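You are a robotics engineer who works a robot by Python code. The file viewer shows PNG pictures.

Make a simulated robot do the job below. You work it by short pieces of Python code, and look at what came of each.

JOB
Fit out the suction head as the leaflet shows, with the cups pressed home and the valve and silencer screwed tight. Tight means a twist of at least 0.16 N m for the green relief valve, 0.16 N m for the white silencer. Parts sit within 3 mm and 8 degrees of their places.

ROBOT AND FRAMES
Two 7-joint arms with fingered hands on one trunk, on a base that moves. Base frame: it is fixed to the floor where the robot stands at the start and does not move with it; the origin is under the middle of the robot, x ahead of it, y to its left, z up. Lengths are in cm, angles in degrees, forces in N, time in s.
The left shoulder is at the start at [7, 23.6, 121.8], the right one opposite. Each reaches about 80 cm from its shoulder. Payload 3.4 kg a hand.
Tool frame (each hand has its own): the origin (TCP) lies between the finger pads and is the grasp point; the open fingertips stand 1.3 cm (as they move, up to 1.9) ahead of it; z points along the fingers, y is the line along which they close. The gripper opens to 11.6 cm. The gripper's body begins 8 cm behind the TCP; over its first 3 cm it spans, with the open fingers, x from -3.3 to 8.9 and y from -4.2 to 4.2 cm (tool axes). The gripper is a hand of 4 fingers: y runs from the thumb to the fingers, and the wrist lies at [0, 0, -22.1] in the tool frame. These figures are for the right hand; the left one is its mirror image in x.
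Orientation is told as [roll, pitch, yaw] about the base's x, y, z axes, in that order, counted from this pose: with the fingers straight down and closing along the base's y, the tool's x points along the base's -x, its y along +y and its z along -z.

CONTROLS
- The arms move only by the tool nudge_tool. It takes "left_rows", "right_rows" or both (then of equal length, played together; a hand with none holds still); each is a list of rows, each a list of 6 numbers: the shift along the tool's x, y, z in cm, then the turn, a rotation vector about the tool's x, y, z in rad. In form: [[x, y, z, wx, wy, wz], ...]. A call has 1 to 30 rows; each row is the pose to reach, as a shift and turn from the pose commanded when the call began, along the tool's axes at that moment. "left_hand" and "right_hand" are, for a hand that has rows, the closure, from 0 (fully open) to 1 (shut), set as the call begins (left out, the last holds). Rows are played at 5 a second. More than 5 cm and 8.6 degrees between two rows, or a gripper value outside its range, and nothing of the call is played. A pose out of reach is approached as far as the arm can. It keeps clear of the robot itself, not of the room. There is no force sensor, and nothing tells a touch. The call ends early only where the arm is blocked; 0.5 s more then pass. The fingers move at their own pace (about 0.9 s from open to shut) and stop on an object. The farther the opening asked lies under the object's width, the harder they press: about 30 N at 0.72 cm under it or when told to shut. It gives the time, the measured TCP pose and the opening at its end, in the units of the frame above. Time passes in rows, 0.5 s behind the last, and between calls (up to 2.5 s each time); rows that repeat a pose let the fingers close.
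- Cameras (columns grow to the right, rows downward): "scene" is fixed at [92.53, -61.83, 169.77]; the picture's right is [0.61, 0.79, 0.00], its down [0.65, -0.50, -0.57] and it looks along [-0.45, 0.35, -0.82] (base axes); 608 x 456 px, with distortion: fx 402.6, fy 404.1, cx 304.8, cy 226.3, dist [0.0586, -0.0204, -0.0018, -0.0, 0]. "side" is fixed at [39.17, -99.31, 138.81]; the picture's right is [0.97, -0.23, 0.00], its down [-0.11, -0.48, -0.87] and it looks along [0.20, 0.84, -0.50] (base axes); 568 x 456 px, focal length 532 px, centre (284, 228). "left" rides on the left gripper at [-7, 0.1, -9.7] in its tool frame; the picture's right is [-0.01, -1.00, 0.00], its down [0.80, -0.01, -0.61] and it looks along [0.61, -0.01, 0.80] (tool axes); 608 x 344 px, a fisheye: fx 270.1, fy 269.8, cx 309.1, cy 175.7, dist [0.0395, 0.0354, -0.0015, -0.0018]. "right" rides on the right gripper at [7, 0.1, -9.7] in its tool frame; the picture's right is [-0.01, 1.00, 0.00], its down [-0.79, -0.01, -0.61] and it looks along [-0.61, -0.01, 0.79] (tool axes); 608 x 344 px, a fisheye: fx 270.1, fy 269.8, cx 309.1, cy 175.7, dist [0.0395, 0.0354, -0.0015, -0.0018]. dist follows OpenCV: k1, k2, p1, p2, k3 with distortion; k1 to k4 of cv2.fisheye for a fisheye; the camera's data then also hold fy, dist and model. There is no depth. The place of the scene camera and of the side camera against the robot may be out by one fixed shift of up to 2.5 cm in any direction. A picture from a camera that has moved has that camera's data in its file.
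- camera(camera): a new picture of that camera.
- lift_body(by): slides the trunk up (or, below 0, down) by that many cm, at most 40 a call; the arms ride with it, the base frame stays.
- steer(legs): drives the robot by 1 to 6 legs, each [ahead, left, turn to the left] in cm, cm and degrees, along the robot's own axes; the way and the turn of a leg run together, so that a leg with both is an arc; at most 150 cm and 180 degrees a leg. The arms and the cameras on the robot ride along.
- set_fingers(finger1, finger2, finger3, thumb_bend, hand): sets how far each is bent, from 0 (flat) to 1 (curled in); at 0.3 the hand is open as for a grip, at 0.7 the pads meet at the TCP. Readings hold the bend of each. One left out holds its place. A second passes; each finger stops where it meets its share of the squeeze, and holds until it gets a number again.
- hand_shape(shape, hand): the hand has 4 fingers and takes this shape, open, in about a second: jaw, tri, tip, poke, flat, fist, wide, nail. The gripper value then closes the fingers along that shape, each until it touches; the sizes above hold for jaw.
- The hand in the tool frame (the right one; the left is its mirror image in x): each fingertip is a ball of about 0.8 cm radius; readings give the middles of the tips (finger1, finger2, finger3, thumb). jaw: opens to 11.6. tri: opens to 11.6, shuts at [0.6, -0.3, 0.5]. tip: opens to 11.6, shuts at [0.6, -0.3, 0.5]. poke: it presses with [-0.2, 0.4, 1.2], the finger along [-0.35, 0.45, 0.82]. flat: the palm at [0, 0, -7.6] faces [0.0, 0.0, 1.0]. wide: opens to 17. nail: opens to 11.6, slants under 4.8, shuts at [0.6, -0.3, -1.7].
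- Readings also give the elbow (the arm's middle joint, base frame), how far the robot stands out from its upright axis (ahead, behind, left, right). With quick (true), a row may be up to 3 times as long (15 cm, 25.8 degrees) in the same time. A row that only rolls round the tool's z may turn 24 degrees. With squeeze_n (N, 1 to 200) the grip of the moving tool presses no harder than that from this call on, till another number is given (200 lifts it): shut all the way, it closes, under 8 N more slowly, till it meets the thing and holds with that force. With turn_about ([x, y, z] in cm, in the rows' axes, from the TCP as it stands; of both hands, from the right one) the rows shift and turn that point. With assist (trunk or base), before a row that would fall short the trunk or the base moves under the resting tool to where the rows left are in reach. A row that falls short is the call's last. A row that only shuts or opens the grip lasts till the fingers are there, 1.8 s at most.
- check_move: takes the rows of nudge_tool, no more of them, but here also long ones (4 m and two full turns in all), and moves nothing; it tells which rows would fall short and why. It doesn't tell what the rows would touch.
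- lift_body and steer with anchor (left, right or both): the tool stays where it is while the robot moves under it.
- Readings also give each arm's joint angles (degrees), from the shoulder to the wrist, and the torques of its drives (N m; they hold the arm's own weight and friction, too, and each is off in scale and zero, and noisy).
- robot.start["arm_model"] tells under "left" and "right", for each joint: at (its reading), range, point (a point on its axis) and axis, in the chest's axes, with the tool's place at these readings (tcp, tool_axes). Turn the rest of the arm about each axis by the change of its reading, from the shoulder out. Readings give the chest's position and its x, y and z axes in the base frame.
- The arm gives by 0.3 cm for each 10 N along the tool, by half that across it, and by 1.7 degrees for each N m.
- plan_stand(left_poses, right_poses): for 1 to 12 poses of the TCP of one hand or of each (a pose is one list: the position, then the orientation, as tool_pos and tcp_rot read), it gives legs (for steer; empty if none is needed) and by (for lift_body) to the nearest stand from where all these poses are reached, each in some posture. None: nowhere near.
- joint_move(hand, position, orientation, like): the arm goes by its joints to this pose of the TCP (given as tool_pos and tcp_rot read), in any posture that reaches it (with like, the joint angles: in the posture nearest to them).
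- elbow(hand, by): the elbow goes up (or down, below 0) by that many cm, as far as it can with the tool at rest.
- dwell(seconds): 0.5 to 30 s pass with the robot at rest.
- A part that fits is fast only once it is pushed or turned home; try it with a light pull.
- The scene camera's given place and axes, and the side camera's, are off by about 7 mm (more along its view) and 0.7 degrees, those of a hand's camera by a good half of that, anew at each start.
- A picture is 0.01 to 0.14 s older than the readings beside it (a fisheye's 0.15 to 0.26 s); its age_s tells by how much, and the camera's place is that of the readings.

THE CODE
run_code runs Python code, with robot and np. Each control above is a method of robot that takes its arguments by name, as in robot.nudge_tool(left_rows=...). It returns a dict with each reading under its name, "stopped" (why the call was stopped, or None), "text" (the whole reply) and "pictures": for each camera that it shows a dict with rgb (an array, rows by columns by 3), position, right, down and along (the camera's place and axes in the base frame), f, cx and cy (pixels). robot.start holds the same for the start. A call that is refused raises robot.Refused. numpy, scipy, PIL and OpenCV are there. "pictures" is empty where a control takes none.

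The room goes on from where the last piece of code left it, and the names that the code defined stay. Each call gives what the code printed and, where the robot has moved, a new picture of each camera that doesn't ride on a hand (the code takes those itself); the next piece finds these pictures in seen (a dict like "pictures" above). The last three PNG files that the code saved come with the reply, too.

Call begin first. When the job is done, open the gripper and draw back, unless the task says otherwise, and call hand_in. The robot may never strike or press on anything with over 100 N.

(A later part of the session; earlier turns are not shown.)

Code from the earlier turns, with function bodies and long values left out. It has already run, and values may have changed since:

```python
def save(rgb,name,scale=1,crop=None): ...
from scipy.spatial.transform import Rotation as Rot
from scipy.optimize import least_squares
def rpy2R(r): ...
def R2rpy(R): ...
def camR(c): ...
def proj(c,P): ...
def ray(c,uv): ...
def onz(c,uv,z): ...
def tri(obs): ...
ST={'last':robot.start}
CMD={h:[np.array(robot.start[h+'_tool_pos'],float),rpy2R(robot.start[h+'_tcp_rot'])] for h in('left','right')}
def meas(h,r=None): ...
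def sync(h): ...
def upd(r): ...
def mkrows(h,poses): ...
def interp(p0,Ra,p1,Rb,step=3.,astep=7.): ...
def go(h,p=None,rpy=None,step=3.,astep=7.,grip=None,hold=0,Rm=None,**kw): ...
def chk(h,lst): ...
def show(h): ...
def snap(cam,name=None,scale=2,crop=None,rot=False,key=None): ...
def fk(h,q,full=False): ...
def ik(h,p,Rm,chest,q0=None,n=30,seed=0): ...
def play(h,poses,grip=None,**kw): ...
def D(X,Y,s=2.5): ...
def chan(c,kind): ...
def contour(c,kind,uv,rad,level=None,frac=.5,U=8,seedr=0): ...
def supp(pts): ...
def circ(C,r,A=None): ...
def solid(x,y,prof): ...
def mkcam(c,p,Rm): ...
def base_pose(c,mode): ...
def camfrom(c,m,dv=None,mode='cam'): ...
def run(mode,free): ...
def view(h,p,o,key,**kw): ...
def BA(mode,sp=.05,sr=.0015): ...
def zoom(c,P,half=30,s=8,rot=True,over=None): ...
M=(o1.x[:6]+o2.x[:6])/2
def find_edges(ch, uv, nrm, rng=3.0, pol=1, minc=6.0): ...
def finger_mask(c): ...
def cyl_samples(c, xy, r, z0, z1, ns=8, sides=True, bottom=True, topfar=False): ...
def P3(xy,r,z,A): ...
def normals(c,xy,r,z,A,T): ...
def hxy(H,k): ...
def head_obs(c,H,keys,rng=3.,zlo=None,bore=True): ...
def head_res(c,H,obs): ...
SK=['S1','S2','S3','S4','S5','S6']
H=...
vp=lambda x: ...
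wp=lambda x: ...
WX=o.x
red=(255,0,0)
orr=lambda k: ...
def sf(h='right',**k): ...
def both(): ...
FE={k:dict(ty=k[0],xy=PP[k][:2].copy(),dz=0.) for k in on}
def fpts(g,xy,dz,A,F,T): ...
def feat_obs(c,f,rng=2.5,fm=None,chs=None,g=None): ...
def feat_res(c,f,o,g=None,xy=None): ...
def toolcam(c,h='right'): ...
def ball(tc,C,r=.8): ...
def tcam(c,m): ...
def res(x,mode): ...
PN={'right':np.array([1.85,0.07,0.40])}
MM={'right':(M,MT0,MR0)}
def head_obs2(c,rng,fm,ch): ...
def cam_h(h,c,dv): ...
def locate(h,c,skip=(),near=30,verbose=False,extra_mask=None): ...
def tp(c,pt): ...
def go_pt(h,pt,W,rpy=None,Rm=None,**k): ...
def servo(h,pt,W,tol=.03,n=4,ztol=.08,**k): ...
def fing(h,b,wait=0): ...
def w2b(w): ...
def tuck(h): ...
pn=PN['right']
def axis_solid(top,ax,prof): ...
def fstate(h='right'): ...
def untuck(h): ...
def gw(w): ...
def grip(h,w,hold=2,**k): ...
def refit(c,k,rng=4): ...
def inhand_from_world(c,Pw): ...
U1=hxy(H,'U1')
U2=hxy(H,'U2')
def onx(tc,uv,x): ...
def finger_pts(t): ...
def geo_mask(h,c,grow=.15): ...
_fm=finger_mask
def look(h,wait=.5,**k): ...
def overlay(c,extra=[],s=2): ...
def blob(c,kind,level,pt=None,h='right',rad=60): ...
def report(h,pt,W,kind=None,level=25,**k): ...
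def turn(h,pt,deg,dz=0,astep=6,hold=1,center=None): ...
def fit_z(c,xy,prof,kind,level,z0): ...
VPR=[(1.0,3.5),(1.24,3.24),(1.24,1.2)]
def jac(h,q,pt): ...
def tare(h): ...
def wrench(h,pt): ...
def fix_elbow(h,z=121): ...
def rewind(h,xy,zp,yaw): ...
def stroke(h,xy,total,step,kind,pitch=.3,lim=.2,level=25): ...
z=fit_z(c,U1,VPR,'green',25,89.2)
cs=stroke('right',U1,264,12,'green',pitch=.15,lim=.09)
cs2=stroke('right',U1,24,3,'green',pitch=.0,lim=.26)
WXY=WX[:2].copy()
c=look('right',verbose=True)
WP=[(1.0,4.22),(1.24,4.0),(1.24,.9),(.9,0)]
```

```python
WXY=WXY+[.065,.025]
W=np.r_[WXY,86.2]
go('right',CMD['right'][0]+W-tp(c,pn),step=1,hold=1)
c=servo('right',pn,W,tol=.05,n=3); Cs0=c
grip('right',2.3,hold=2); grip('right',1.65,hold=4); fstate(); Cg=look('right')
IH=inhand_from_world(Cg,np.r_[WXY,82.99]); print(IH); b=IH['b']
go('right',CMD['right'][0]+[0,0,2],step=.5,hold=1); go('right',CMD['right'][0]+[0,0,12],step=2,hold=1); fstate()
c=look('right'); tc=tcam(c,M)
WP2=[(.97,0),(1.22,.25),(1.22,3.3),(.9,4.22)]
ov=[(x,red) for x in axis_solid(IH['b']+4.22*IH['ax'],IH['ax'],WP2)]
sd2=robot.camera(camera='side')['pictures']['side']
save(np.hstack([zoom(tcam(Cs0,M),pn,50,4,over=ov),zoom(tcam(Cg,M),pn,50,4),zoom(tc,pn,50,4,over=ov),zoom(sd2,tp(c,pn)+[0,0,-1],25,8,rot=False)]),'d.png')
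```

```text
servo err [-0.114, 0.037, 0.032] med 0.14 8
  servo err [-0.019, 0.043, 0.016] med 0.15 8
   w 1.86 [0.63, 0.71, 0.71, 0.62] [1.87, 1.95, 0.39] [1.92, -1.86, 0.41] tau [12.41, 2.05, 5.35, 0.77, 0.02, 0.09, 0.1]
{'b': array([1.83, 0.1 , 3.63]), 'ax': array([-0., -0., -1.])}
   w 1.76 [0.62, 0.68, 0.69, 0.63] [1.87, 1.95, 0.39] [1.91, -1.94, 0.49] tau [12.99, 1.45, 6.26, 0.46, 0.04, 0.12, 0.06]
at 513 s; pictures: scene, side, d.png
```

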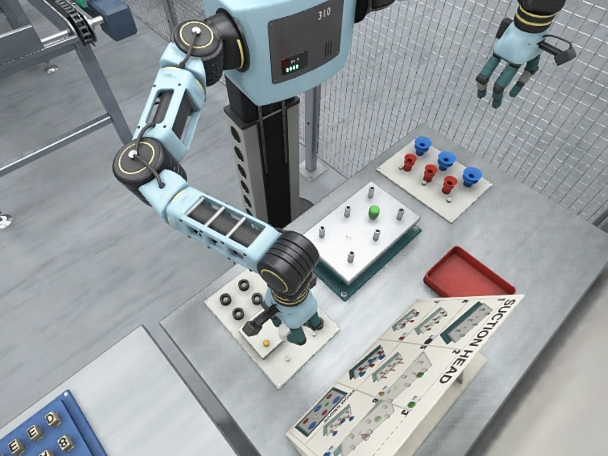

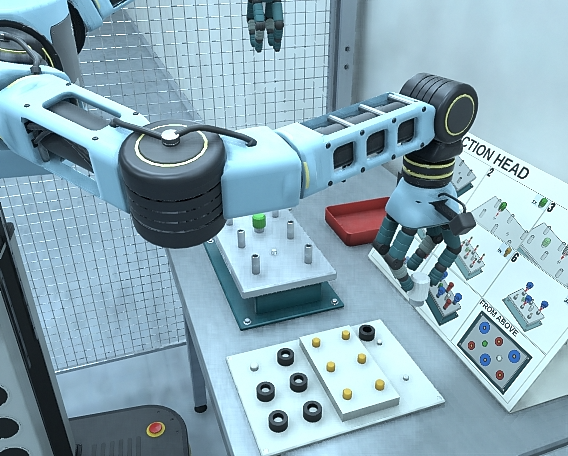

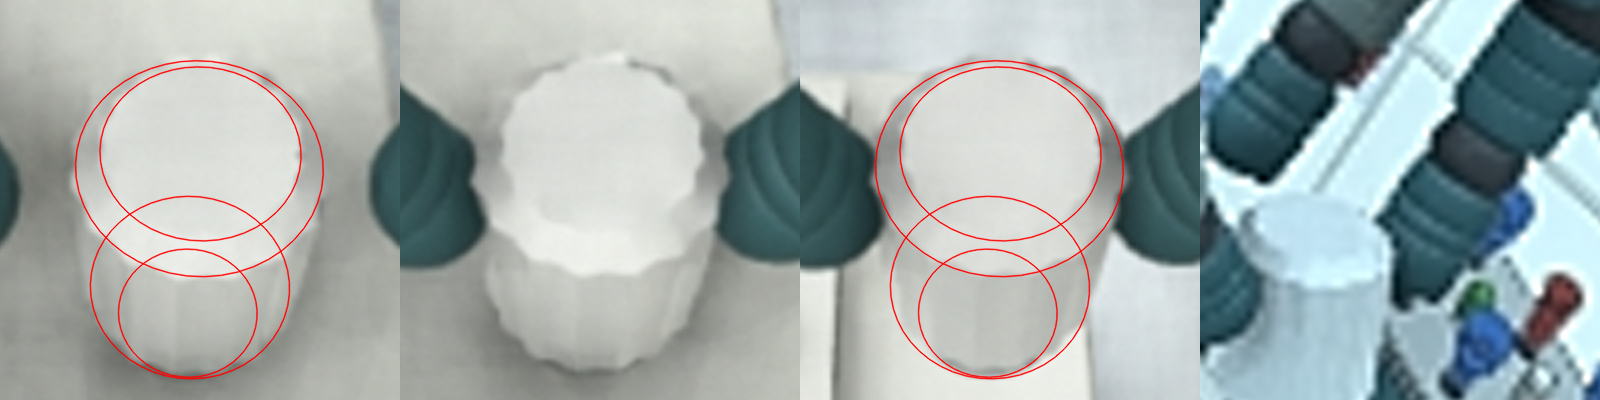

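```python
go_pt('right',b,[64,-36,97],[0,0,120],step=3,astep=8)
go_pt('right',b,[*U2,97],[0,0,190],step=3,astep=8)
go_pt('right',b,[*U2,95],[0,0,285],step=3,astep=8); fix_elbow('right'); show('right')
go_pt('right',b,[*U2,92],step=1.5,hold=1); c=look('right',verbose=True); print(tp(c,b))
W=np.r_[U2,90.4]; go('right',CMD['right'][0]+W-tp(c,b),step=.7,hold=1)
c=servo('right',b,W,tol=.04,n=4,verbose=True); tare('right'); Ca=c
def report(h,pt,W,**k):
    c=look(h,**k); P=tp(c,pt); cm=CMD[h][0]+CMD[h][1]@pt; F,Mz,Ft=wrench(h,pt)
    print('  cmdz %.2f z %.2f dxy %s F %s Mz %.3f w %.2f'%(cm[2],P[2],(P[:2]-W[:2]).round(2).tolist(),F.round(1).tolist(),Mz,ST['last'][h+'_width'])); return c
for dz in [.3,.2,.15,.15]:
    go('right',CMD['right'][0]-[0,0,dz],hold=1); c=report('right',b,W)
sd2=robot.camera(camera='side')['pictures']['side']
save(np.hstack([zoom(tcam(Ca,M),pn,50,5,over=ov),zoom(tcam(c,M),pn,50,5,over=ov),zoom(sd2,tp(c,pn)+[0,0,-1],25,10,rot=False)]),'d.png')
```

```text
t 520.5 right pos [58.09, -21.46, 98.53] rot [-0.1, -0.2, -75.0] w 1.85 err [ 0.05  0.05 -0.1 ] 
   q [74.0, 39.7, -79.7, 111.8, -101.6, 94.5, -124.6] tau [10.66, 0.2, 6.43, 0.67, 0.06, -0.01, 0.11] elb [45.22, -48.96, 118.84]
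  loc dv [ 0.07  0.13 -0.05] [-0.19  0.01  0.04] med 0.14 ['B1', 'B4', 'S2', 'S2', 'S5', 'S5', 'S6', 'S6']
[ 57.67 -19.5   91.98]
  loc dv [-0.04  0.16  0.07] [-0.03  0.03 -0.07] med 0.13 ['B1', 'B4', 'S2', 'S2', 'S5', 'S5', 'S6', 'S6']
  servo err [0.0, 0.099, -0.024] med 0.13 8
  loc dv [0.   0.08 0.03] [-0.14 -0.    0.01] med 0.23 ['B1', 'B4', 'S2', 'S2', 'S5', 'S5', 'S6', 'S6']
  servo err [-0.027, 0.008, 0.029] med 0.23 8
  cmdz 90.10 z 90.11 dxy [-0.01, 0.0] F [-0.1, 0.0, 0.0] Mz 0.001 w 1.86
  cmdz 89.90 z 89.87 dxy [-0.01, 0.11] F [0.9, -2.9, -0.5] Mz -0.015 w 1.83
  cmdz 89.75 z 89.82 dxy [-0.03, 0.13] F [0.2, -2.8, -3.2] Mz -0.022 w 1.83
  cmdz 89.60 z 89.78 dxy [-0.02, 0.16] F [0.7, -1.1, -5.8] Mz -0.048 w 1.86
at 530 s; pictures: scene, side, d.png
```

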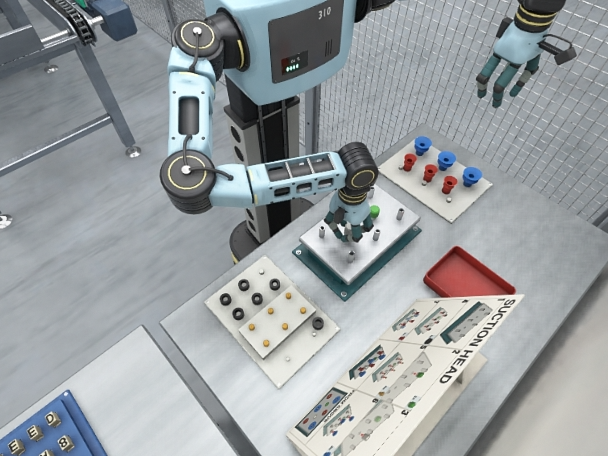

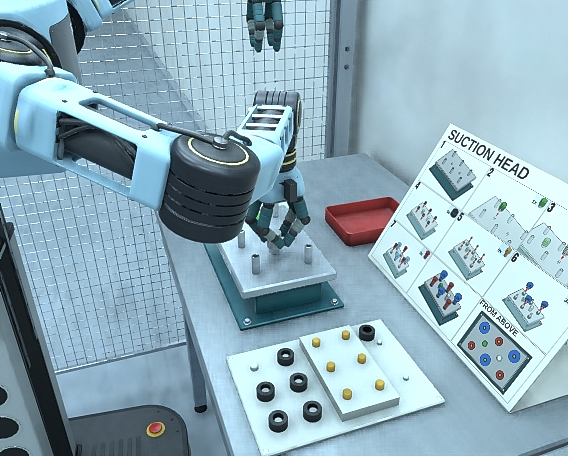

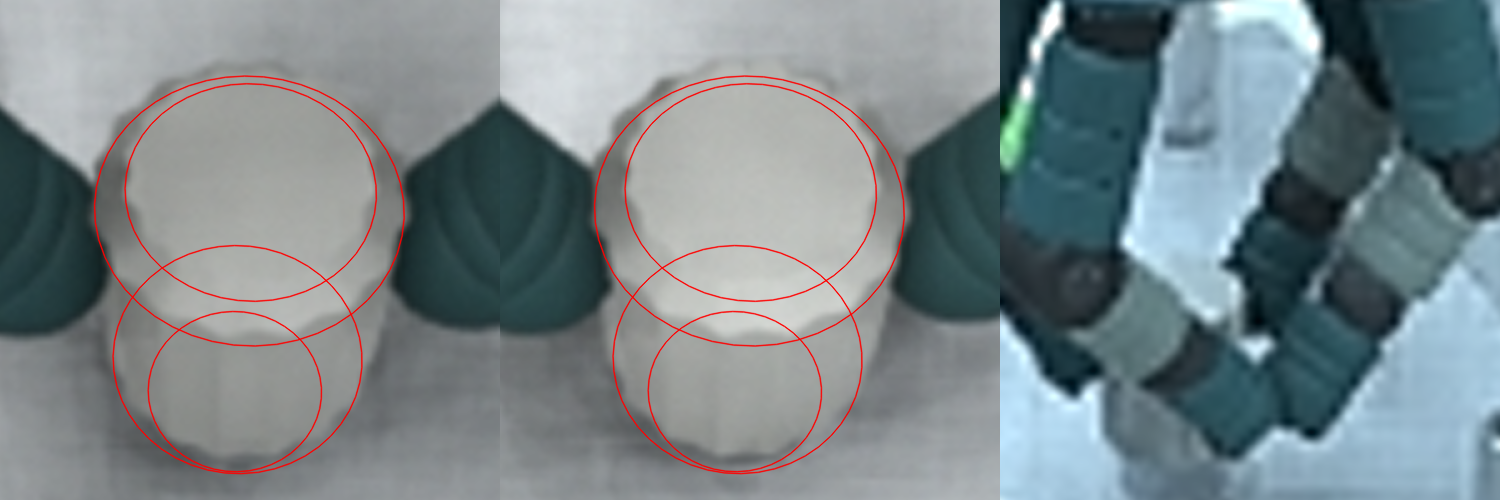

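```python
p,Rt=c['tool']; b=Rt.T@(np.r_[U2,tp(c,b)[2]]-p); print(b)
go('right',CMD['right'][0]+[0,.1,0],hold=1); c=report('right',b,W)
for i in range(7):
    turn('right',b,-40,dz=-.017); c=report('right',b,W)
show('right')
go('right',CMD['right'][0]+[0,0,.15],hold=0)
grip('right',3.1,hold=3); fstate(); c=look('right',verbose=True)
sd2=robot.camera(camera='side')['pictures']['side']
WP=[(.97,4.22),(1.22,3.97),(1.22,.92)]
save(np.hstack([zoom(c,np.r_[U2,92.5],50,5,over=[(circ(np.r_[U2,89.68+z],r),red) for r,z in WP]),zoom(sd2,tp(c,pn)+[0,0,-1],25,10,rot=False)]),'d.png')
```

```text
[1.66 0.08 3.63]
  cmdz 89.60 z 89.78 dxy [-0.0, 0.0] F [0.8, -1.1, -5.7] Mz -0.029 w 1.86
  cmdz 89.58 z 89.75 dxy [0.02, 0.0] F [0.6, 0.2, -5.6] Mz 0.022 w 1.86
  cmdz 89.57 z 89.72 dxy [0.07, 0.03] F [1.5, 1.3, -5.1] Mz 0.030 w 1.83
  cmdz 89.55 z 89.69 dxy [0.1, 0.03] F [2.8, 0.7, -5.2] Mz 0.006 w 1.87
  cmdz 89.53 z 89.61 dxy [0.09, -0.01] F [2.3, 0.9, -4.8] Mz 0.030 w 1.87
  cmdz 89.51 z 89.62 dxy [0.13, -0.1] F [3.5, 0.4, -4.7] Mz -0.004 w 1.94
  cmdz 89.50 z 89.58 dxy [0.0, -0.14] F [3.9, 0.6, -3.7] Mz 0.046 w 1.83
  cmdz 89.48 z 89.56 dxy [-0.07, -0.11] F [3.5, -1.5, -4.1] Mz 0.037 w 1.82
t 549.5 right pos [59.25, -19.82, 93.18] rot [-0.3, 0.2, 5.3] w 1.82 err [-0.09  0.01  0.07] 
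   q [49.2, 29.0, -60.0, 104.3, -123.2, 104.2, 146.3] tau [10.85, 0.99, 5.5, 0.95, -0.93, -0.09, 0.11] elb [42.92, -44.78, 109.58]
   w 3.02 [0.59, 0.6, 0.6, 0.6] [1.95, 2.25, 0.53] [1.91, -2.37, 0.51] tau [10.3, -0.09, 5.59, 2.71, 0.08, -0.01, 0.06]
  loc dv [-0.08 -0.05 -0.03] [-0.05 -0.02 -0.13] med 0.13 ['B1', 'B2', 'B4', 'B5', 'R1', 'R2', 'V', 'S1', 'S1', 'S2', 'S2', 'S3', 'S3', 'S4', 'S4']
at 553 s; pictures: scene, side, d.png
```

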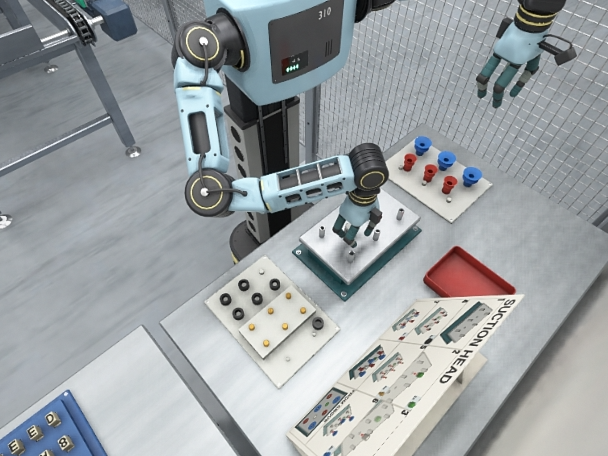

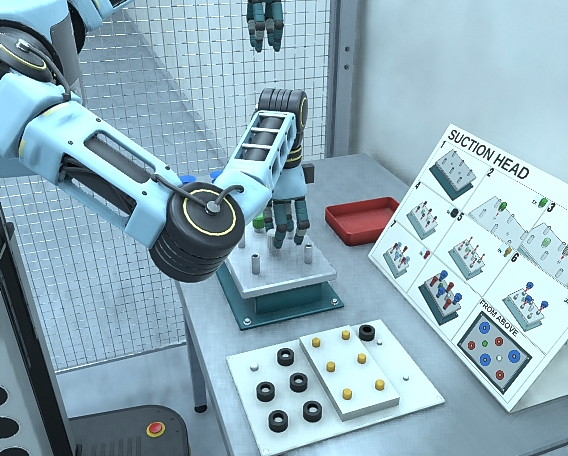

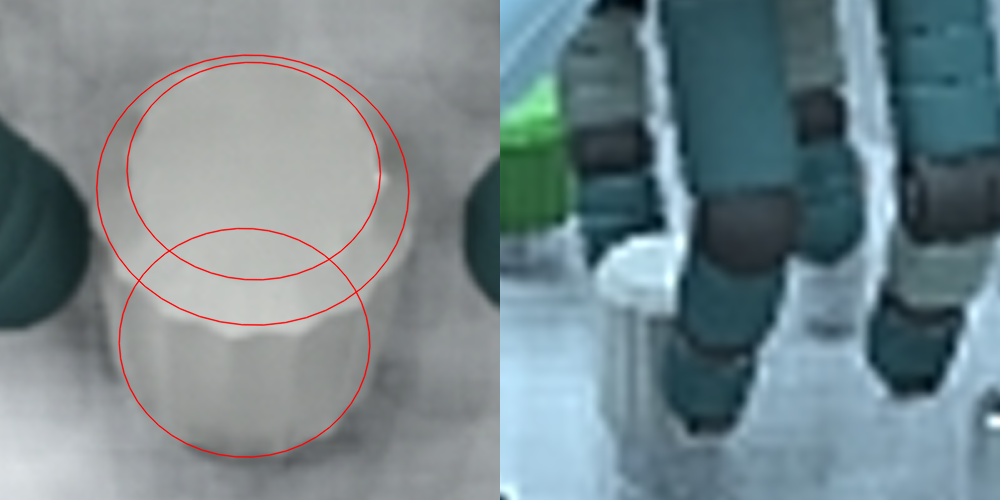

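```python
def stroke(h,xy,total,step,pitch=.15,lim=.2,quiet=False):
    pn=PN[h]; done=0; out=[]; log=[]
    while done<total-1e-6:
        d=min(step,total-done); turn(h,pn,-d,dz=-pitch*d/360); done+=d
        c=look(h); F,Mz,Ft=wrench(h,pn); P=tp(c,pn); log.append(round(float(Mz),3))
        if not quiet or Mz>lim or done>=total: print('  %3d° z %.2f dxy %s F %s Mz %.3f tau7 %.2f w %.2f q7 %.0f'%(done,P[2],(P[:2]-xy).round(2).tolist(),F.round(1).tolist(),Mz,ST['last'][h+'_joint torques'][6],ST['last'][h+'_width'],ST['last'][h+'_joint angles'][6]))
        out.append(c)
        if Mz>lim: break
    print('  Mz',log); return out,Mz
zb=89.6; ims=[]
for k in range(3):
    c=rewind('right',U2,zb+3.2,290); ims.append(zoom(c,np.r_[U2,92.5],50,4,over=[(circ(np.r_[U2,zb+z],r),red) for r,z in WP[:2]]))
    grip('right',1.65,hold=4)
    cs,Mz=stroke('right',U2,270,22.5,lim=.09,quiet=True)
    if Mz>.09: break
    grip('right',3.1,hold=3); zb-=.1125
save(np.hstack(ims),'d.png')
```

```text
servo err [-0.043, 0.05, 0.055] med 0.13 6
  servo err [0.015, 0.016, -0.018] med 0.13 6
  270° z 92.72 dxy [0.02, -0.03] F [2.2, -0.8, 2.2] Mz 0.037 tau7 0.10 w 1.96 q7 133
  Mz [0.005, 0.023, 0.023, 0.038, 0.046, 0.023, 0.06, 0.039, 0.034, 0.037, 0.015, 0.037]
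  servo err [0.075, -0.025, 0.008] med 0.13 6
  servo err [0.032, 0.038, -0.074] med 0.13 6
  270° z 92.63 dxy [0.03, -0.09] F [1.7, -0.5, 1.1] Mz 0.019 tau7 0.11 w 1.90 q7 132
  Mz [0.002, -0.031, 0.024, 0.037, -0.015, 0.018, 0.028, -0.003, 0.02, 0.029, -0.002, 0.019]
  servo err [-0.014, 0.052, 0.009] med 0.13 6
  servo err [-0.018, 0.049, 0.009] med 0.12 6
  servo err [0.072, -0.097, -0.018] med 0.13 7
  270° z 92.49 dxy [-0.01, -0.05] F [3.6, 0.9, 1.2] Mz 0.024 tau7 0.12 w 1.91 q7 133
  Mz [-0.002, 0.027, 0.023, 0.022, 0.024, 0.026, 0.024, 0.035, 0.027, 0.02, 0.013, 0.024]
at 673 s; pictures: scene, side, d.png
```

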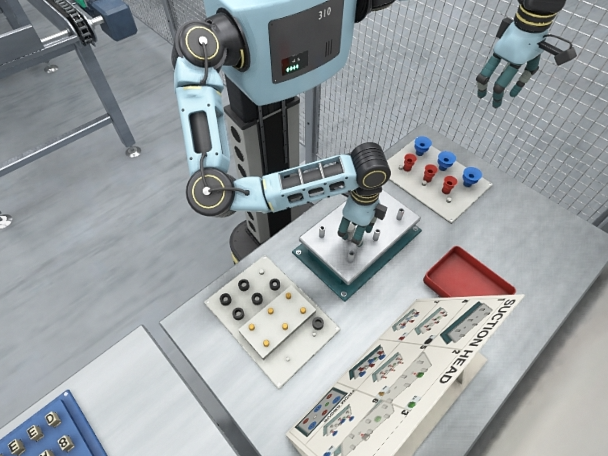

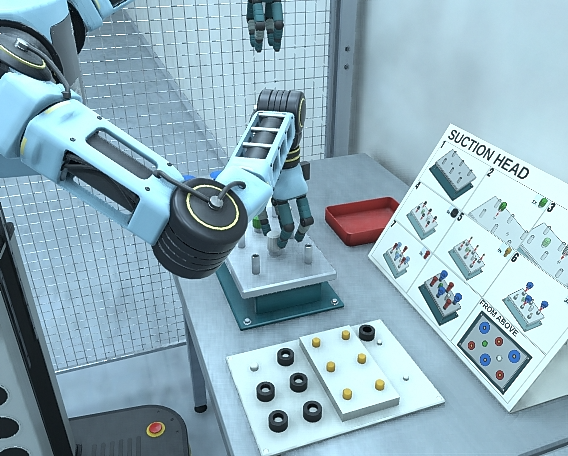

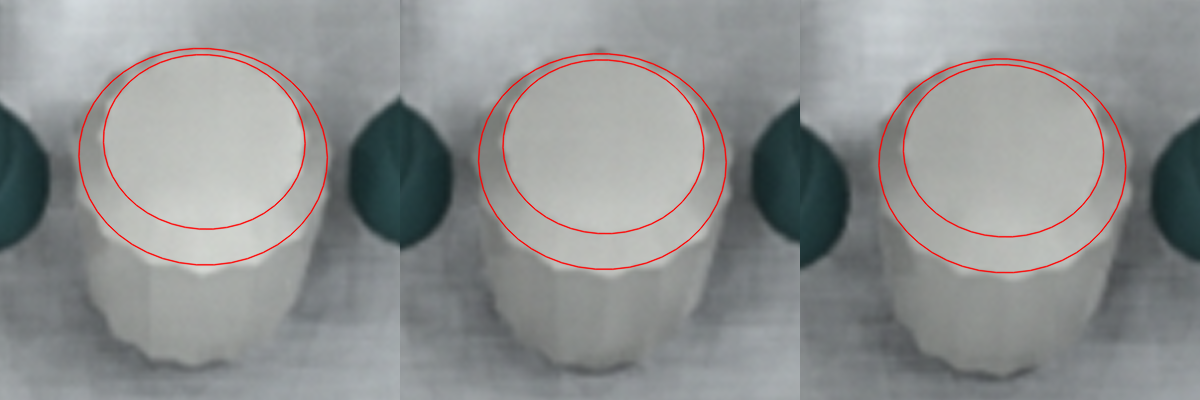

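```python
for k in range(2):
    c=rewind('right',U2,zb+3.2,290)
    grip('right',1.65,hold=4)
    cs,Mz=stroke('right',U2,264,12,lim=.09,quiet=True)
    if Mz>.09: break
    grip('right',3.1,hold=3); zb-=.11
```

```text
servo err [-0.04, 0.045, 0.078] med 0.13 6
  servo err [-0.049, -0.057, -0.009] med 0.13 6
  servo err [0.061, 0.018, 0.016] med 0.13 5
  264° z 92.46 dxy [-0.01, -0.11] F [0.2, -1.0, 1.7] Mz 0.028 tau7 0.11 w 1.81 q7 128
  Mz [0.02, 0.018, 0.013, 0.008, -0.02, 0.015, 0.027, -0.003, 0.008, 0.027, 0.022, 0.002, 0.021, 0.035, 0.014, 0.018, -0.008, 0.034, 0.025, 0.023, 0.029, 0.028]
  servo err [-0.099, -0.027, -0.024] med 0.12 6
  servo err [-0.034, 0.047, -0.059] med 0.13 6
  servo err [0.042, 0.033, 0.004] med 0.14 6
   84° z 92.32 dxy [0.0, 0.01] F [0.9, -0.2, 0.5] Mz 0.110 tau7 0.22 w 1.85 q7 -44
  Mz [0.012, 0.024, 0.029, 0.007, 0.024, 0.01, 0.11]
at 754 s; pictures: scene, side
```

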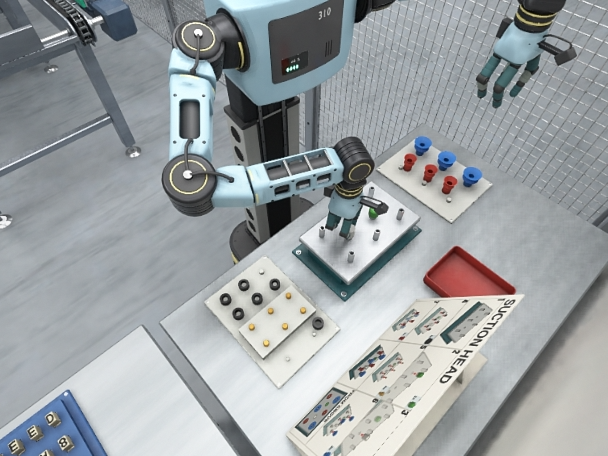

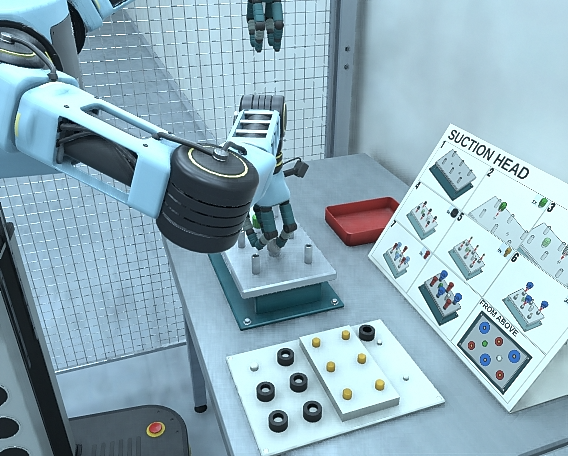

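```python
cs2,Mz=stroke('right',U2,24,3,pitch=.0,lim=.255)
save(np.hstack([zoom(x,tp(x,pn),45,4) for x in [cs[-1]]+cs2[-3:]]),'d.png')
```

```text
3° z 92.27 dxy [-0.0, 0.05] F [-0.9, 0.7, -1.5] Mz 0.117 tau7 0.20 w 1.77 q7 -41
    6° z 92.30 dxy [0.01, 0.02] F [0.1, 0.6, -1.9] Mz 0.099 tau7 0.19 w 1.80 q7 -37
    9° z 92.33 dxy [0.06, 0.04] F [0.9, 0.1, -1.3] Mz 0.097 tau7 0.20 w 1.78 q7 -34
   12° z 92.30 dxy [0.01, 0.04] F [-1.5, -0.4, -2.0] Mz 0.149 tau7 0.25 w 1.84 q7 -31
   15° z 92.30 dxy [0.06, 0.06] F [-2.0, -0.2, -2.0] Mz 0.071 tau7 0.17 w 1.90 q7 -28
   18° z 92.31 dxy [0.11, 0.04] F [-1.6, 0.1, 0.1] Mz 0.104 tau7 0.20 w 1.90 q7 -25
   21° z 92.31 dxy [0.1, 0.03] F [-0.8, -0.3, 0.5] Mz 0.105 tau7 0.21 w 1.90 q7 -22
   24° z 92.34 dxy [0.05, 0.03] F [-0.5, 1.0, -0.2] Mz 0.098 tau7 0.18 w 1.83 q7 -19
  Mz [0.117, 0.099, 0.097, 0.149, 0.071, 0.104, 0.105, 0.098]
at 766 s; pictures: scene, side, d.png
```

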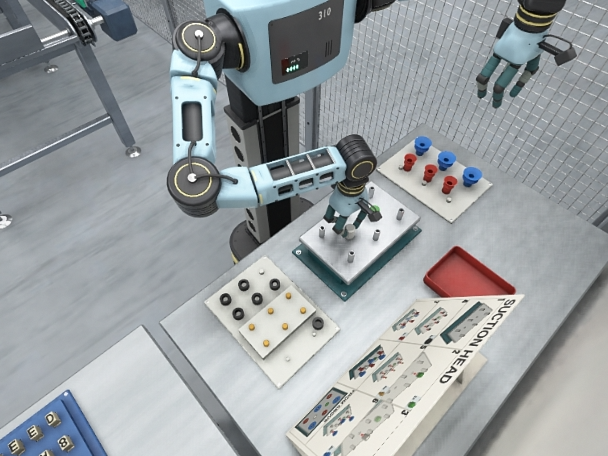

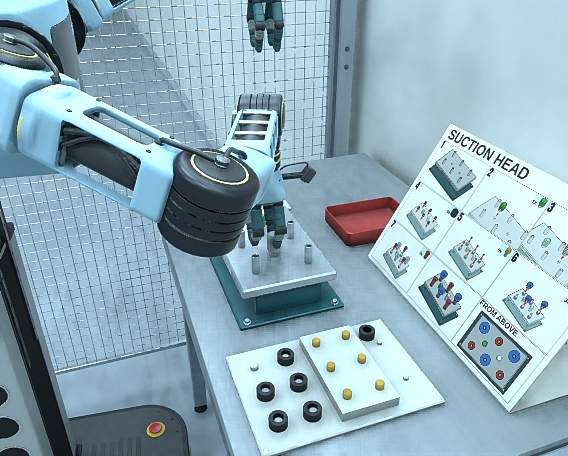

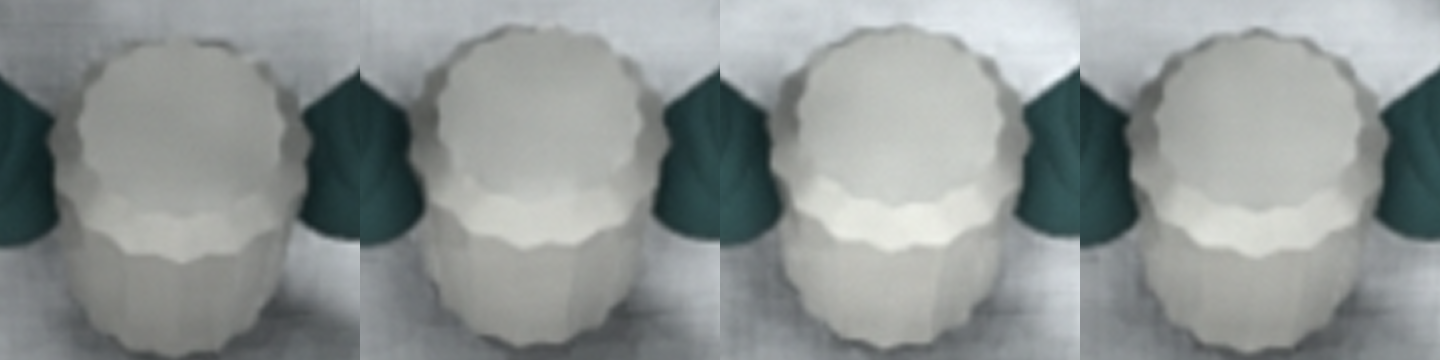

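```python
grip('right',3.1,hold=3)
W=np.r_[U2,92.1]; c=servo('right',pn,W,tol=.04,n=3); tare('right')
grip('right',2.2,hold=1); go('right',grip=1.,hold=6,squeeze_n=45); fstate(); print(ST['last']['right_fingertips'])
cs2,Mz=stroke('right',U2,24,3,pitch=.0,lim=.255)
save(np.hstack([zoom(x,tp(x,pn),45,4) for x in [c]+cs2[:1]+cs2[-2:]]),'d.png')
```

```text
servo err [-0.017, -0.068, -0.27] med 0.15 13
  servo err [-0.064, -0.013, -0.025] med 0.18 13
  servo err [0.038, 0.049, 0.033] med 0.15 13
  servo err [0.018, -0.052, 0.076] med 0.15 13
   w 1.89 [0.63, 0.73, 0.73, 0.63] [1.86, 1.77, 0.4] [1.88, -1.57, 0.44] tau [11.21, 0.21, 6.58, 1.39, -0.13, 0.19, 0.12]
[[1.86, 1.77, 0.4], [-1.89, 0.57, -0.01], [-1.9, -0.51, -0.13], [1.88, -1.57, 0.44]]
    3° z 92.01 dxy [-0.0, 0.09] F [-0.5, 0.2, 7.3] Mz 0.144 tau7 0.24 w 1.90 q7 -16
    6° z 91.99 dxy [0.02, 0.09] F [0.6, 0.2, 5.5] Mz 0.195 tau7 0.29 w 1.90 q7 -13
    9° z 92.00 dxy [0.02, 0.08] F [-0.8, -1.0, 7.4] Mz 0.219 tau7 0.34 w 1.90 q7 -10
   12° z 92.01 dxy [0.04, 0.09] F [0.4, 0.3, 7.4] Mz 0.227 tau7 0.32 w 1.90 q7 -8
   15° z 92.00 dxy [0.04, 0.09] F [0.8, 0.6, 7.7] Mz 0.283 tau7 0.37 w 1.90 q7 -5
  Mz [0.144, 0.195, 0.219, 0.227, 0.283]
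at 781 s; pictures: scene, side, d.png
```

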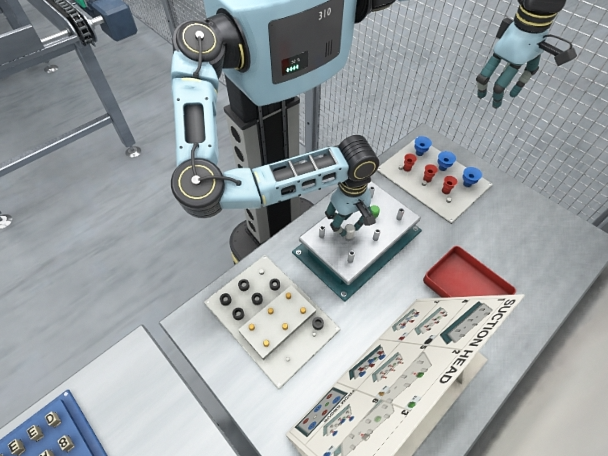

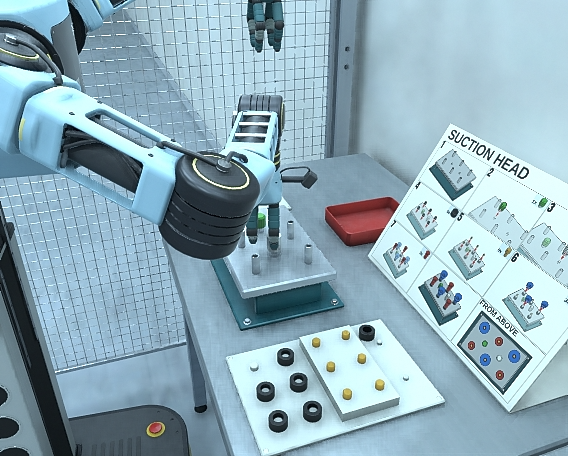

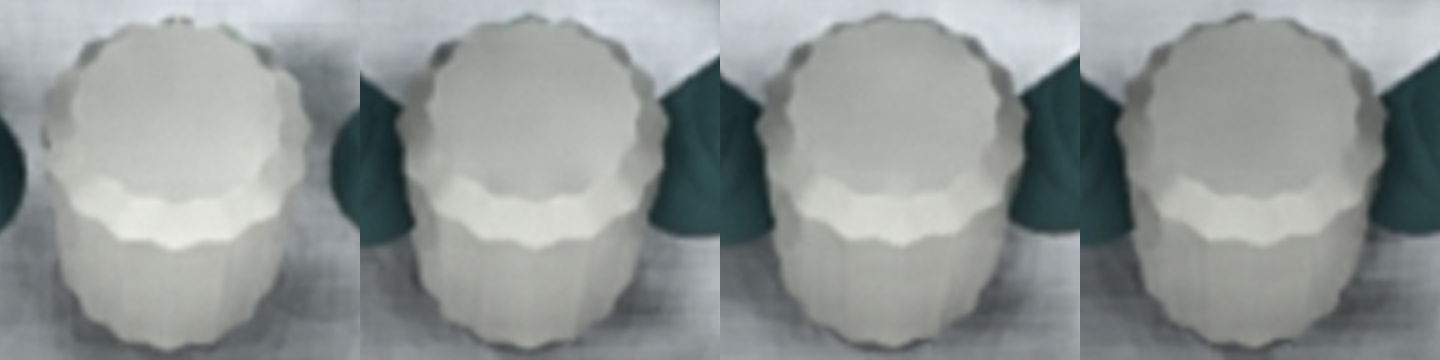

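```python
grip('right',3.3,hold=3,squeeze_n=30); c=look('right'); print(wrench('right',pn))
go('right',CMD['right'][0]+[0,0,7],step=1.5)
PN['right']=pn=np.array([1.89,.07,.40])
def ori(yaw,tilt,h='right'): return rpy2R([0,-tilt if h=='right' else tilt,yaw])
def move_to(h,pt,W,Rb,step=4,hold=0):
    p0,Ra=CMD[h]; A=p0+Ra@pt; W=np.array(W,float); ps=interp(A,Ra,W,Rb,step,8)
    poses=[(p-Rr@pt,Rr) for p,Rr in ps]; return play(h,poses+[poses[-1]]*hold)
print(R2rpy(CMD['right'][1]))
xy=FE['R5']['xy']
move_to('right',pn,[54,-40,99],ori(186,10)); grip('right',3.7,hold=0)
move_to('right',pn,[*xy,92],ori(186,20)); fix_elbow('right')
move_to('right',pn,[*xy,86.5],ori(186,20),step=2,hold=1); show('right')
c=look('right',verbose=True); print(tp(c,pn)); refit(c,'R5')
save(c['rgb'][::-1,::-1],'r.png',2)
```

```text
(array([-0.08, -0.11,  0.41]), np.float64(-0.002482207914166108), array([-0.05,  0.13, -0.41]))
[  0.   0. 167.]
t 791.0 right pos [49.68, -51.89, 87.6] rot [-0.1, -20.0, -173.9] w 3.57 err [ 0.21 -0.15  0.08] 
   q [50.6, 77.1, -74.3, 99.8, -96.7, 88.2, -73.6] tau [6.8, 4.62, 5.66, 0.51, 0.09, 0.24, 0.15] elb [30.24, -59.73, 119.68]
  loc dv [-0.04  0.02 -0.  ] [-0.2   0.01 -0.07] med 0.13 ['R1', 'R2', 'R4', 'R5']
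[ 51.24 -51.58  86.54]
  refit R5 [51.116, -51.637] moved [0.012, -0.001] med 0.13
at 791 s; pictures: scene, side, r.png
```

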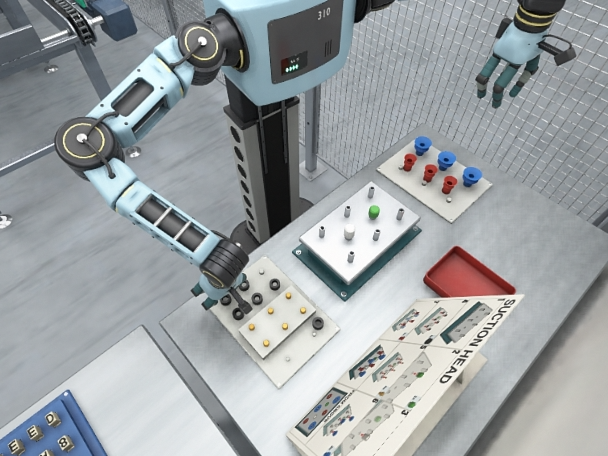

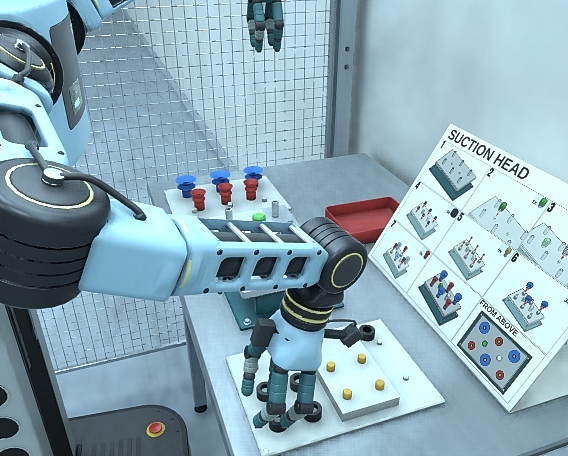

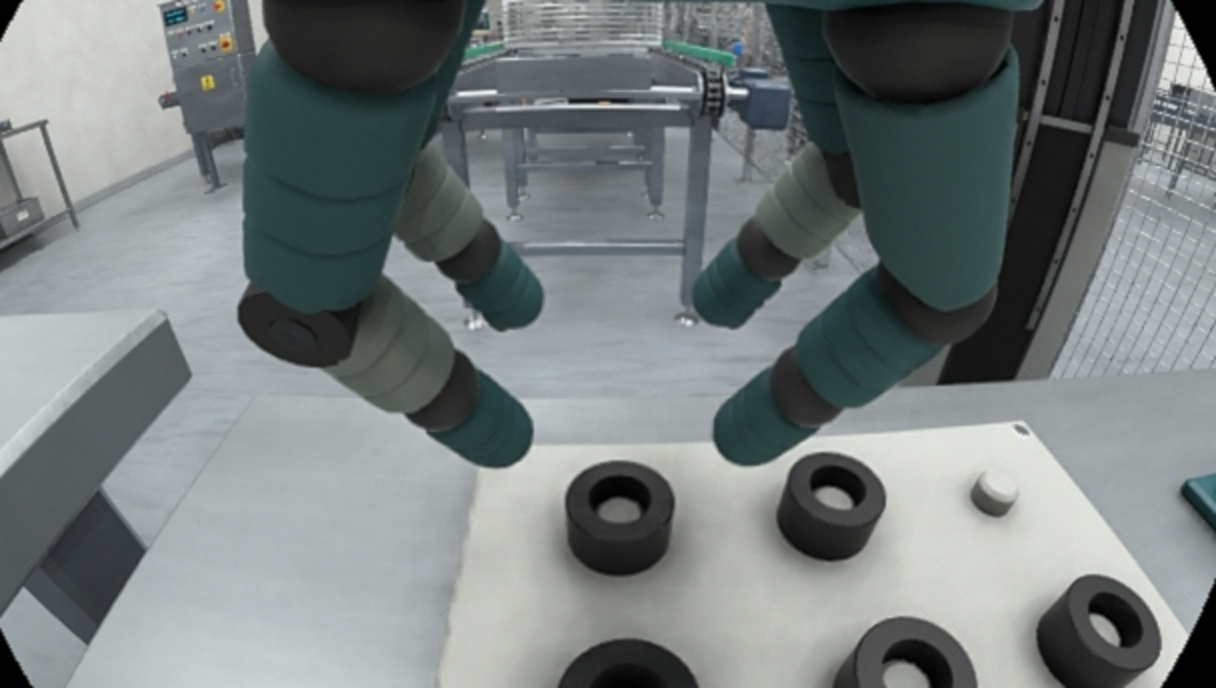

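```python
def frame_ax(ax):
    ax=np.array(ax,float); ax=ax/np.linalg.norm(ax); e2=np.array([0,1.,0]); e1=np.cross(e2,ax); e1/=np.linalg.norm(e1); return np.stack([e1,np.cross(ax,e1),ax],1)
def tool_cam(h,c):
    m,t0,r0_=MM[h]; return mkcam(c,t0+m[:3],Rot.from_rotvec(m[3:6]).as_matrix()@r0_)
# edges of a part: (radius, height above its base, which arc, channel, polarity, min contrast)
PART={'R':[(1.294,1.336,'far','light',1,15),(1.279,.047,'near','light',1,15),(.76,1.35,'all','light',1,4)]}
def fit_hand(h,c,ih,edges,sp=.15,st=4.,rngs=(4,2.5,1.5),verbose=True,grow=.0):
    tc=tool_cam(h,c); fm=_fm(c); A0=frame_ax(ih['ax']); x=np.zeros(5); chs={e[3]:chan(c,e[3]) for e in edges}
    hp=float((PN[h]-ih['b'])@ih['ax'])
    def pose(x):
        A=Rot.from_rotvec(A0@np.r_[x[3:],0]).as_matrix()@A0; return ih['b']+A0[:,2]*hp+x[:3]-A[:,2]*hp,A
    for rg in rngs:
        bb,A=pose(x); ob=[]
        for e in edges:
            r,z,arc,ch,pol,mc=e; d=A.T@(tc['position']-bb); a0=np.arctan2(d[1],d[0])
            if arc=='side':
                ph=np.arccos(r/np.hypot(d[0],d[1])); zz=np.linspace(z[0],z[1],6); an=np.r_[[a0-ph]*6,[a0+ph]*6]; L=np.stack([r*np.cos(an),r*np.sin(an),np.r_[zz,zz]],1); tg=np.tile([0,0,1.],(12,1))
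            else:
                an={'far':a0+np.pi+np.linspace(-1.1,1.1,15),'near':a0+np.linspace(-1.15,1.15,15),'all':np.arange(24)*np.pi/12}[arc]
                L=np.stack([r*np.cos(an),r*np.sin(an),z+0*an],1); tg=np.stack([-np.sin(an),np.cos(an),0*an],1)
            u=proj(tc,bb+L@A.T); t=proj(tc,bb+(L+.01*tg)@A.T)-u; t/=np.linalg.norm(t,axis=1)[:,None]; n=np.stack([-t[:,1],t[:,0]],1)
            o_=proj(tc,bb+(L*[1.01,1.01,1])@A.T)-u; n*=np.sign((n*o_).sum(1))[:,None]
            q,ok,m=find_edges(chs[ch],u,n,rg,pol,mc); ui=np.clip(np.int32(q),0,[607,343]); ok&=fm[ui[:,1],ui[:,0]]==0
            ob.append((L[ok],q[ok],n[ok]))
        L=np.concatenate([o[0] for o in ob]); Q=np.concatenate([o[1] for o in ob]); N=np.concatenate([o[2] for o in ob])
        def res(x):
            bb,A=pose(x); return np.r_[((proj(tc,bb+L@A.T)-Q)*N).sum(1)/.3,2*x[:3]/sp,2*x[3:]/np.radians(st)]
        o=least_squares(res,x,loss='soft_l1',x_scale=[.1]*3+[.05]*2); x=o.x
    bb,A=pose(x); out=dict(b=bb,ax=A[:,2],x=x,med=np.median(np.abs(o.fun[:-5]))*.3,n=[len(o_[0]) for o_ in ob])
    if verbose: print('  inhand shift',x[:3].round(3).tolist(),'tilt',np.degrees(x[3:]).round(1).tolist(),'b',bb.round(3).tolist(),'med %.2f'%out['med'],out['n'])
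    return out
def show_hand(h,c,ih,edges,half=50,s=4):
    A=frame_ax(ih['ax']); ov=[(circ(ih['b']+ih['ax']*z,e[0],A),red) for e in edges for z in np.atleast_1d(e[1])]
    return zoom(tool_cam(h,c),PN[h],half,s,over=ov)
def pick_ring(k,ims):
    h='right'; W=np.r_[FE[k]['xy'],83.95]
    go(h,CMD[h][0]+W-tp(ST['cam'],pn)+[0,0,.8],step=1,hold=1); c=look(h)
    go(h,CMD[h][0]+W-tp(c,pn),step=.5,hold=1); tare(h)
    c=servo(h,pn,W,tol=.06,n=3); f=FE.pop(k)
    ih0=inhand_from_world(c,np.r_[f['xy'],83.0]); fit_hand(h,c,ih0,PART['R']); ims.append(show_hand(h,c,ih0,PART['R']))
    grip(h,2.15,hold=4); fstate(); c=look(h); print('  F',wrench(h,pn)[0])
    ih=inhand_from_world(c,np.r_[f['xy'],83.0]); i1=fit_hand(h,c,ih,PART['R']); ims.append(show_hand(h,c,i1,PART['R']))
    go(h,CMD[h][0]+[0,0,1.5],step=.5,hold=0); go(h,CMD[h][0]+[0,0,3],step=1.5,hold=1); c=look(h); fstate()
    i2=fit_hand(h,c,ih,PART['R']); ims.append(show_hand(h,c,i2,PART['R'])); return ih,i2
ims=[]; ih,i2=pick_ring('R5',ims); save(np.hstack(ims),'d.png')
```

```text
servo err [-0.073, -0.001, 0.02] med 0.24 5
  servo err [0.059, 0.023, 0.002] med 0.22 5
  servo err [0.057, 0.014, -0.0] med 0.14 5
  inhand shift [0.058, -0.009, -0.106] tilt [1.0, 0.2] b [2.329, 0.069, 1.166] med 0.17 [15, 13, 18]
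   w 2.11 [0.61, 0.64, 0.64, 0.63] [1.92, 2.15, 0.51] [1.86, -1.82, 0.5] tau [7.51, 5.14, 5.73, 0.12, 0.04, 0.3, 0.13]
  F [ 0.06 -0.43  1.3 ]
  inhand shift [0.096, 0.093, -0.127] tilt [2.6, -0.0] b [2.37, 0.22, 1.143] med 0.21 [15, 12, 16]
   w 2.16 [0.62, 0.65, 0.65, 0.63] [1.9, 1.97, 0.41] [1.95, -1.83, 0.41] tau [7.01, 4.3, 6.0, 0.13, 0.15, 0.3, 0.1]
  inhand shift [0.14, 0.139, -0.198] tilt [-0.8, 1.9] b [2.443, 0.209, 1.061] med 0.28 [15, 15, 21]
at 802 s; pictures: scene, side, d.png
```

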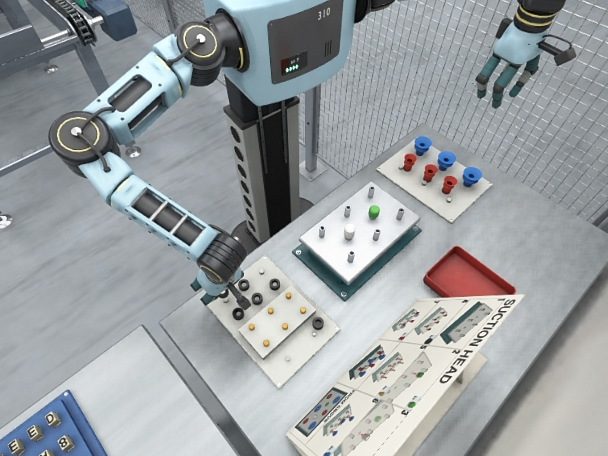

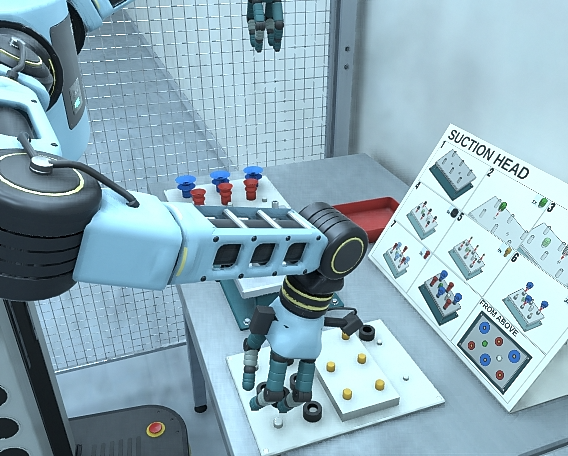

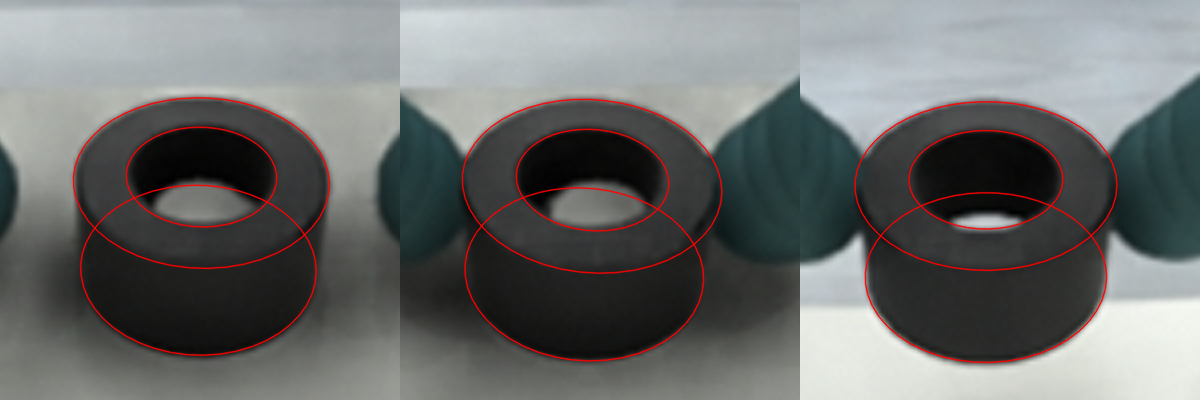

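```python
def hand_spheres(h,w1,w2):
    sx=1 if h=='right' else -1; out=[]
    for x,w in((1.9*sx,w1),(-1.9*sx,w2)):
        B=np.array([2.7,-8.1]); T=np.array([w/2+.8,.45]); L1,L2=4.9,4.75; d=T-B; n=np.linalg.norm(d); a=(L1**2-L2**2+n*n)/(2*n); K=B+d*a/n+np.sqrt(max(L1**2-a*a,0))*np.array([d[1],-d[0]])/n
        for s in(1,-1):
            for p,q,ra,rb in((T,K,.8,1.2),(K,B,1.25,1.4)):
                for f in np.linspace(0,1,8): P=p+(q-p)*f; out.append([x,P[0]*s,P[1],ra+(rb-ra)*f])
    out+= [[7.8*sx,0,-10.8,2.6],[0,0,-11.5,4.5],[-5*sx,0,-12,2.5]]
    return np.array(out)
OBST={'V':(U1,1.27,92.62),'W':(U2,1.27,93.35),**{k:(hxy(H,k),.7,92.6) for k in SK}}
def clearance(h,pt,W,Rb,w1,w2=None,skip=(),extra={}):
    best=[]
    for ww in ([w1,0] if w2 is None else [w2]):
        S=hand_spheres(h,w1,ww); C=np.array(W)+(S[:,:3]-pt)@Rb.T
        for k,(xy,r,z1) in {**OBST,**extra}.items():
            if k in skip: continue
            d=np.hypot(np.maximum(np.linalg.norm(C[:,:2]-xy,axis=1)-r,0),np.maximum(C[:,2]-z1,0))-S[:,3]; best.append((round(float(d.min()),2),k))
    return sorted(best)[:2]
for k,y in [('S1',186),('S2',186),('S3',186),('S4',30),('S5',18),('S6',6)]:
    print(k,clearance('right',pn,np.r_[hxy(H,k),90.15],ori(y,20),3.4,skip=[k]))
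def fit_hand(h,c,ih,edges,sp=.2,st=3.,sray=.02,rngs=(5,2.5,1.5),verbose=True):
    tc=tool_cam(h,c); fm=_fm(c); A0=frame_ax(ih['ax']); x=np.zeros(5); chs={e[3]:chan(c,e[3]) for e in edges}
    hp=float((PN[h]-ih['b'])@ih['ax']); rd=PN[h]-tc['position']; rd/=np.linalg.norm(rd)
    def pose(x):
        A=Rot.from_rotvec(A0@np.r_[x[3:],0]).as_matrix()@A0; return ih['b']+A0[:,2]*hp+x[:3]-A[:,2]*hp,A
    for rg in rngs:
        bb,A=pose(x); ob=[]
        for e in edges:
            r,z,arc,ch,pol,mc=e; d=A.T@(tc['position']-bb); a0=np.arctan2(d[1],d[0])
            if arc=='side':
                ph=np.arccos(r/np.hypot(d[0],d[1])); zz=np.linspace(z[0],z[1],6); an=np.r_[[a0-ph]*6,[a0+ph]*6]; L=np.stack([r*np.cos(an),r*np.sin(an),np.r_[zz,zz]],1); tg=np.tile([0,0,1.],(12,1))
            else:
                an={'far':a0+np.pi+np.linspace(-1.1,1.1,15),'farwide':a0+np.pi+np.linspace(-1.9,1.9,17),'near':a0+np.linspace(-1.15,1.15,15),'all':np.arange(24)*np.pi/12}[arc]
                L=np.stack([r*np.cos(an),r*np.sin(an),z+0*an],1); tg=np.stack([-np.sin(an),np.cos(an),0*an],1)
            u=proj(tc,bb+L@A.T); t=proj(tc,bb+(L+.01*tg)@A.T)-u; t/=np.linalg.norm(t,axis=1)[:,None]; n=np.stack([-t[:,1],t[:,0]],1)
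            o_=proj(tc,bb+(L*[1.01,1.01,1])@A.T)-u; n*=np.sign((n*o_).sum(1))[:,None]
            q,ok,m=find_edges(chs[ch],u,n,rg,pol,mc); ui=np.clip(np.int32(q),0,[607,343]); ok&=fm[ui[:,1],ui[:,0]]==0
            ob.append((L[ok],q[ok],n[ok]))
        L=np.concatenate([o[0] for o in ob]); Q=np.concatenate([o[1] for o in ob]); N=np.concatenate([o[2] for o in ob])
        def res(x):
            bb,A=pose(x); return np.r_[((proj(tc,bb+L@A.T)-Q)*N).sum(1)/.3,2*x[:3]/sp,2*x[3:]/np.radians(st),2*(x[:3]@rd)/sray]
        o=least_squares(res,x,loss='soft_l1',x_scale=[.1]*3+[.05]*2); x=o.x
    bb,A=pose(x); out=dict(b=bb,ax=A[:,2],x=x,med=np.median(np.abs(o.fun[:-6]))*.3,n=[len(o_[0]) for o_ in ob])
    if verbose: print('  inhand shift',x[:3].round(3).tolist(),'tilt',np.degrees(x[3:]).round(1).tolist(),'b',bb.round(3).tolist(),'med %.2f'%out['med'],out['n'])
    return out
PART['R']=[(1.305,1.34,'far','light',1,15),(1.29,.04,'near','light',1,15),(.77,1.35,'farwide','light',1,4)]
i2=fit_hand('right',c:=ST['cam'],ih,PART['R'])
S=hxy(H,'S3'); b=i2['b']; Rb=ori(186,20)
go('right',CMD['right'][0]+[0,0,8.5],step=3)
move_to('right',b,[*S,96],Rb); move_to('right',b,[*S,93.6],Rb,step=1.5,hold=1)
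c=look('right',verbose=True); i2=fit_hand('right',c,ih,PART['R']); b=i2['b']; print(tp(c,b),S); show('right')
save(overlay(c),'r.png')
```

```text
S1 [(1.31, 'V'), (1.31, 'V')]
S2 [(1.01, 'W'), (1.01, 'W')]
S3 [(0.97, 'W'), (0.97, 'W')]
S4 [(2.34, 'S5'), (2.34, 'S5')]
S5 [(0.56, 'V'), (0.56, 'V')]
S6 [(1.01, 'W'), (1.01, 'W')]
  inhand shift [0.074, 0.137, -0.01] tilt [-1.5, -1.7] b [2.322, 0.196, 1.269] med 0.19 [15, 15, 16]
  loc dv [-0.03  0.07  0.07] [ 0.01  0.26 -0.02] med 0.13 ['B2', 'R1', 'R2', 'R3', 'R4', 'V', 'S1', 'S1', 'S2', 'S2', 'S3']
  inhand shift [0.157, 0.126, 0.024] tilt [0.6, -2.5] b [2.393, 0.219, 1.307] med 0.18 [15, 15, 15]
[ 53.53 -24.59  93.57] [ 53.38 -24.73]
t 807.4 right pos [51.81, -24.65, 95.5] rot [0.0, -20.0, -173.9] w 2.11 err [ 0.19  0.06 -0.09] 
   q [67.1, 42.5, -78.9, 108.7, -90.3, 101.1, -30.0] tau [10.7, 0.03, 6.15, 0.97, 0.31, 0.17, 0.1] elb [43.66, -50.07, 116.78]
at 807 s; pictures: scene, side, r.png
```

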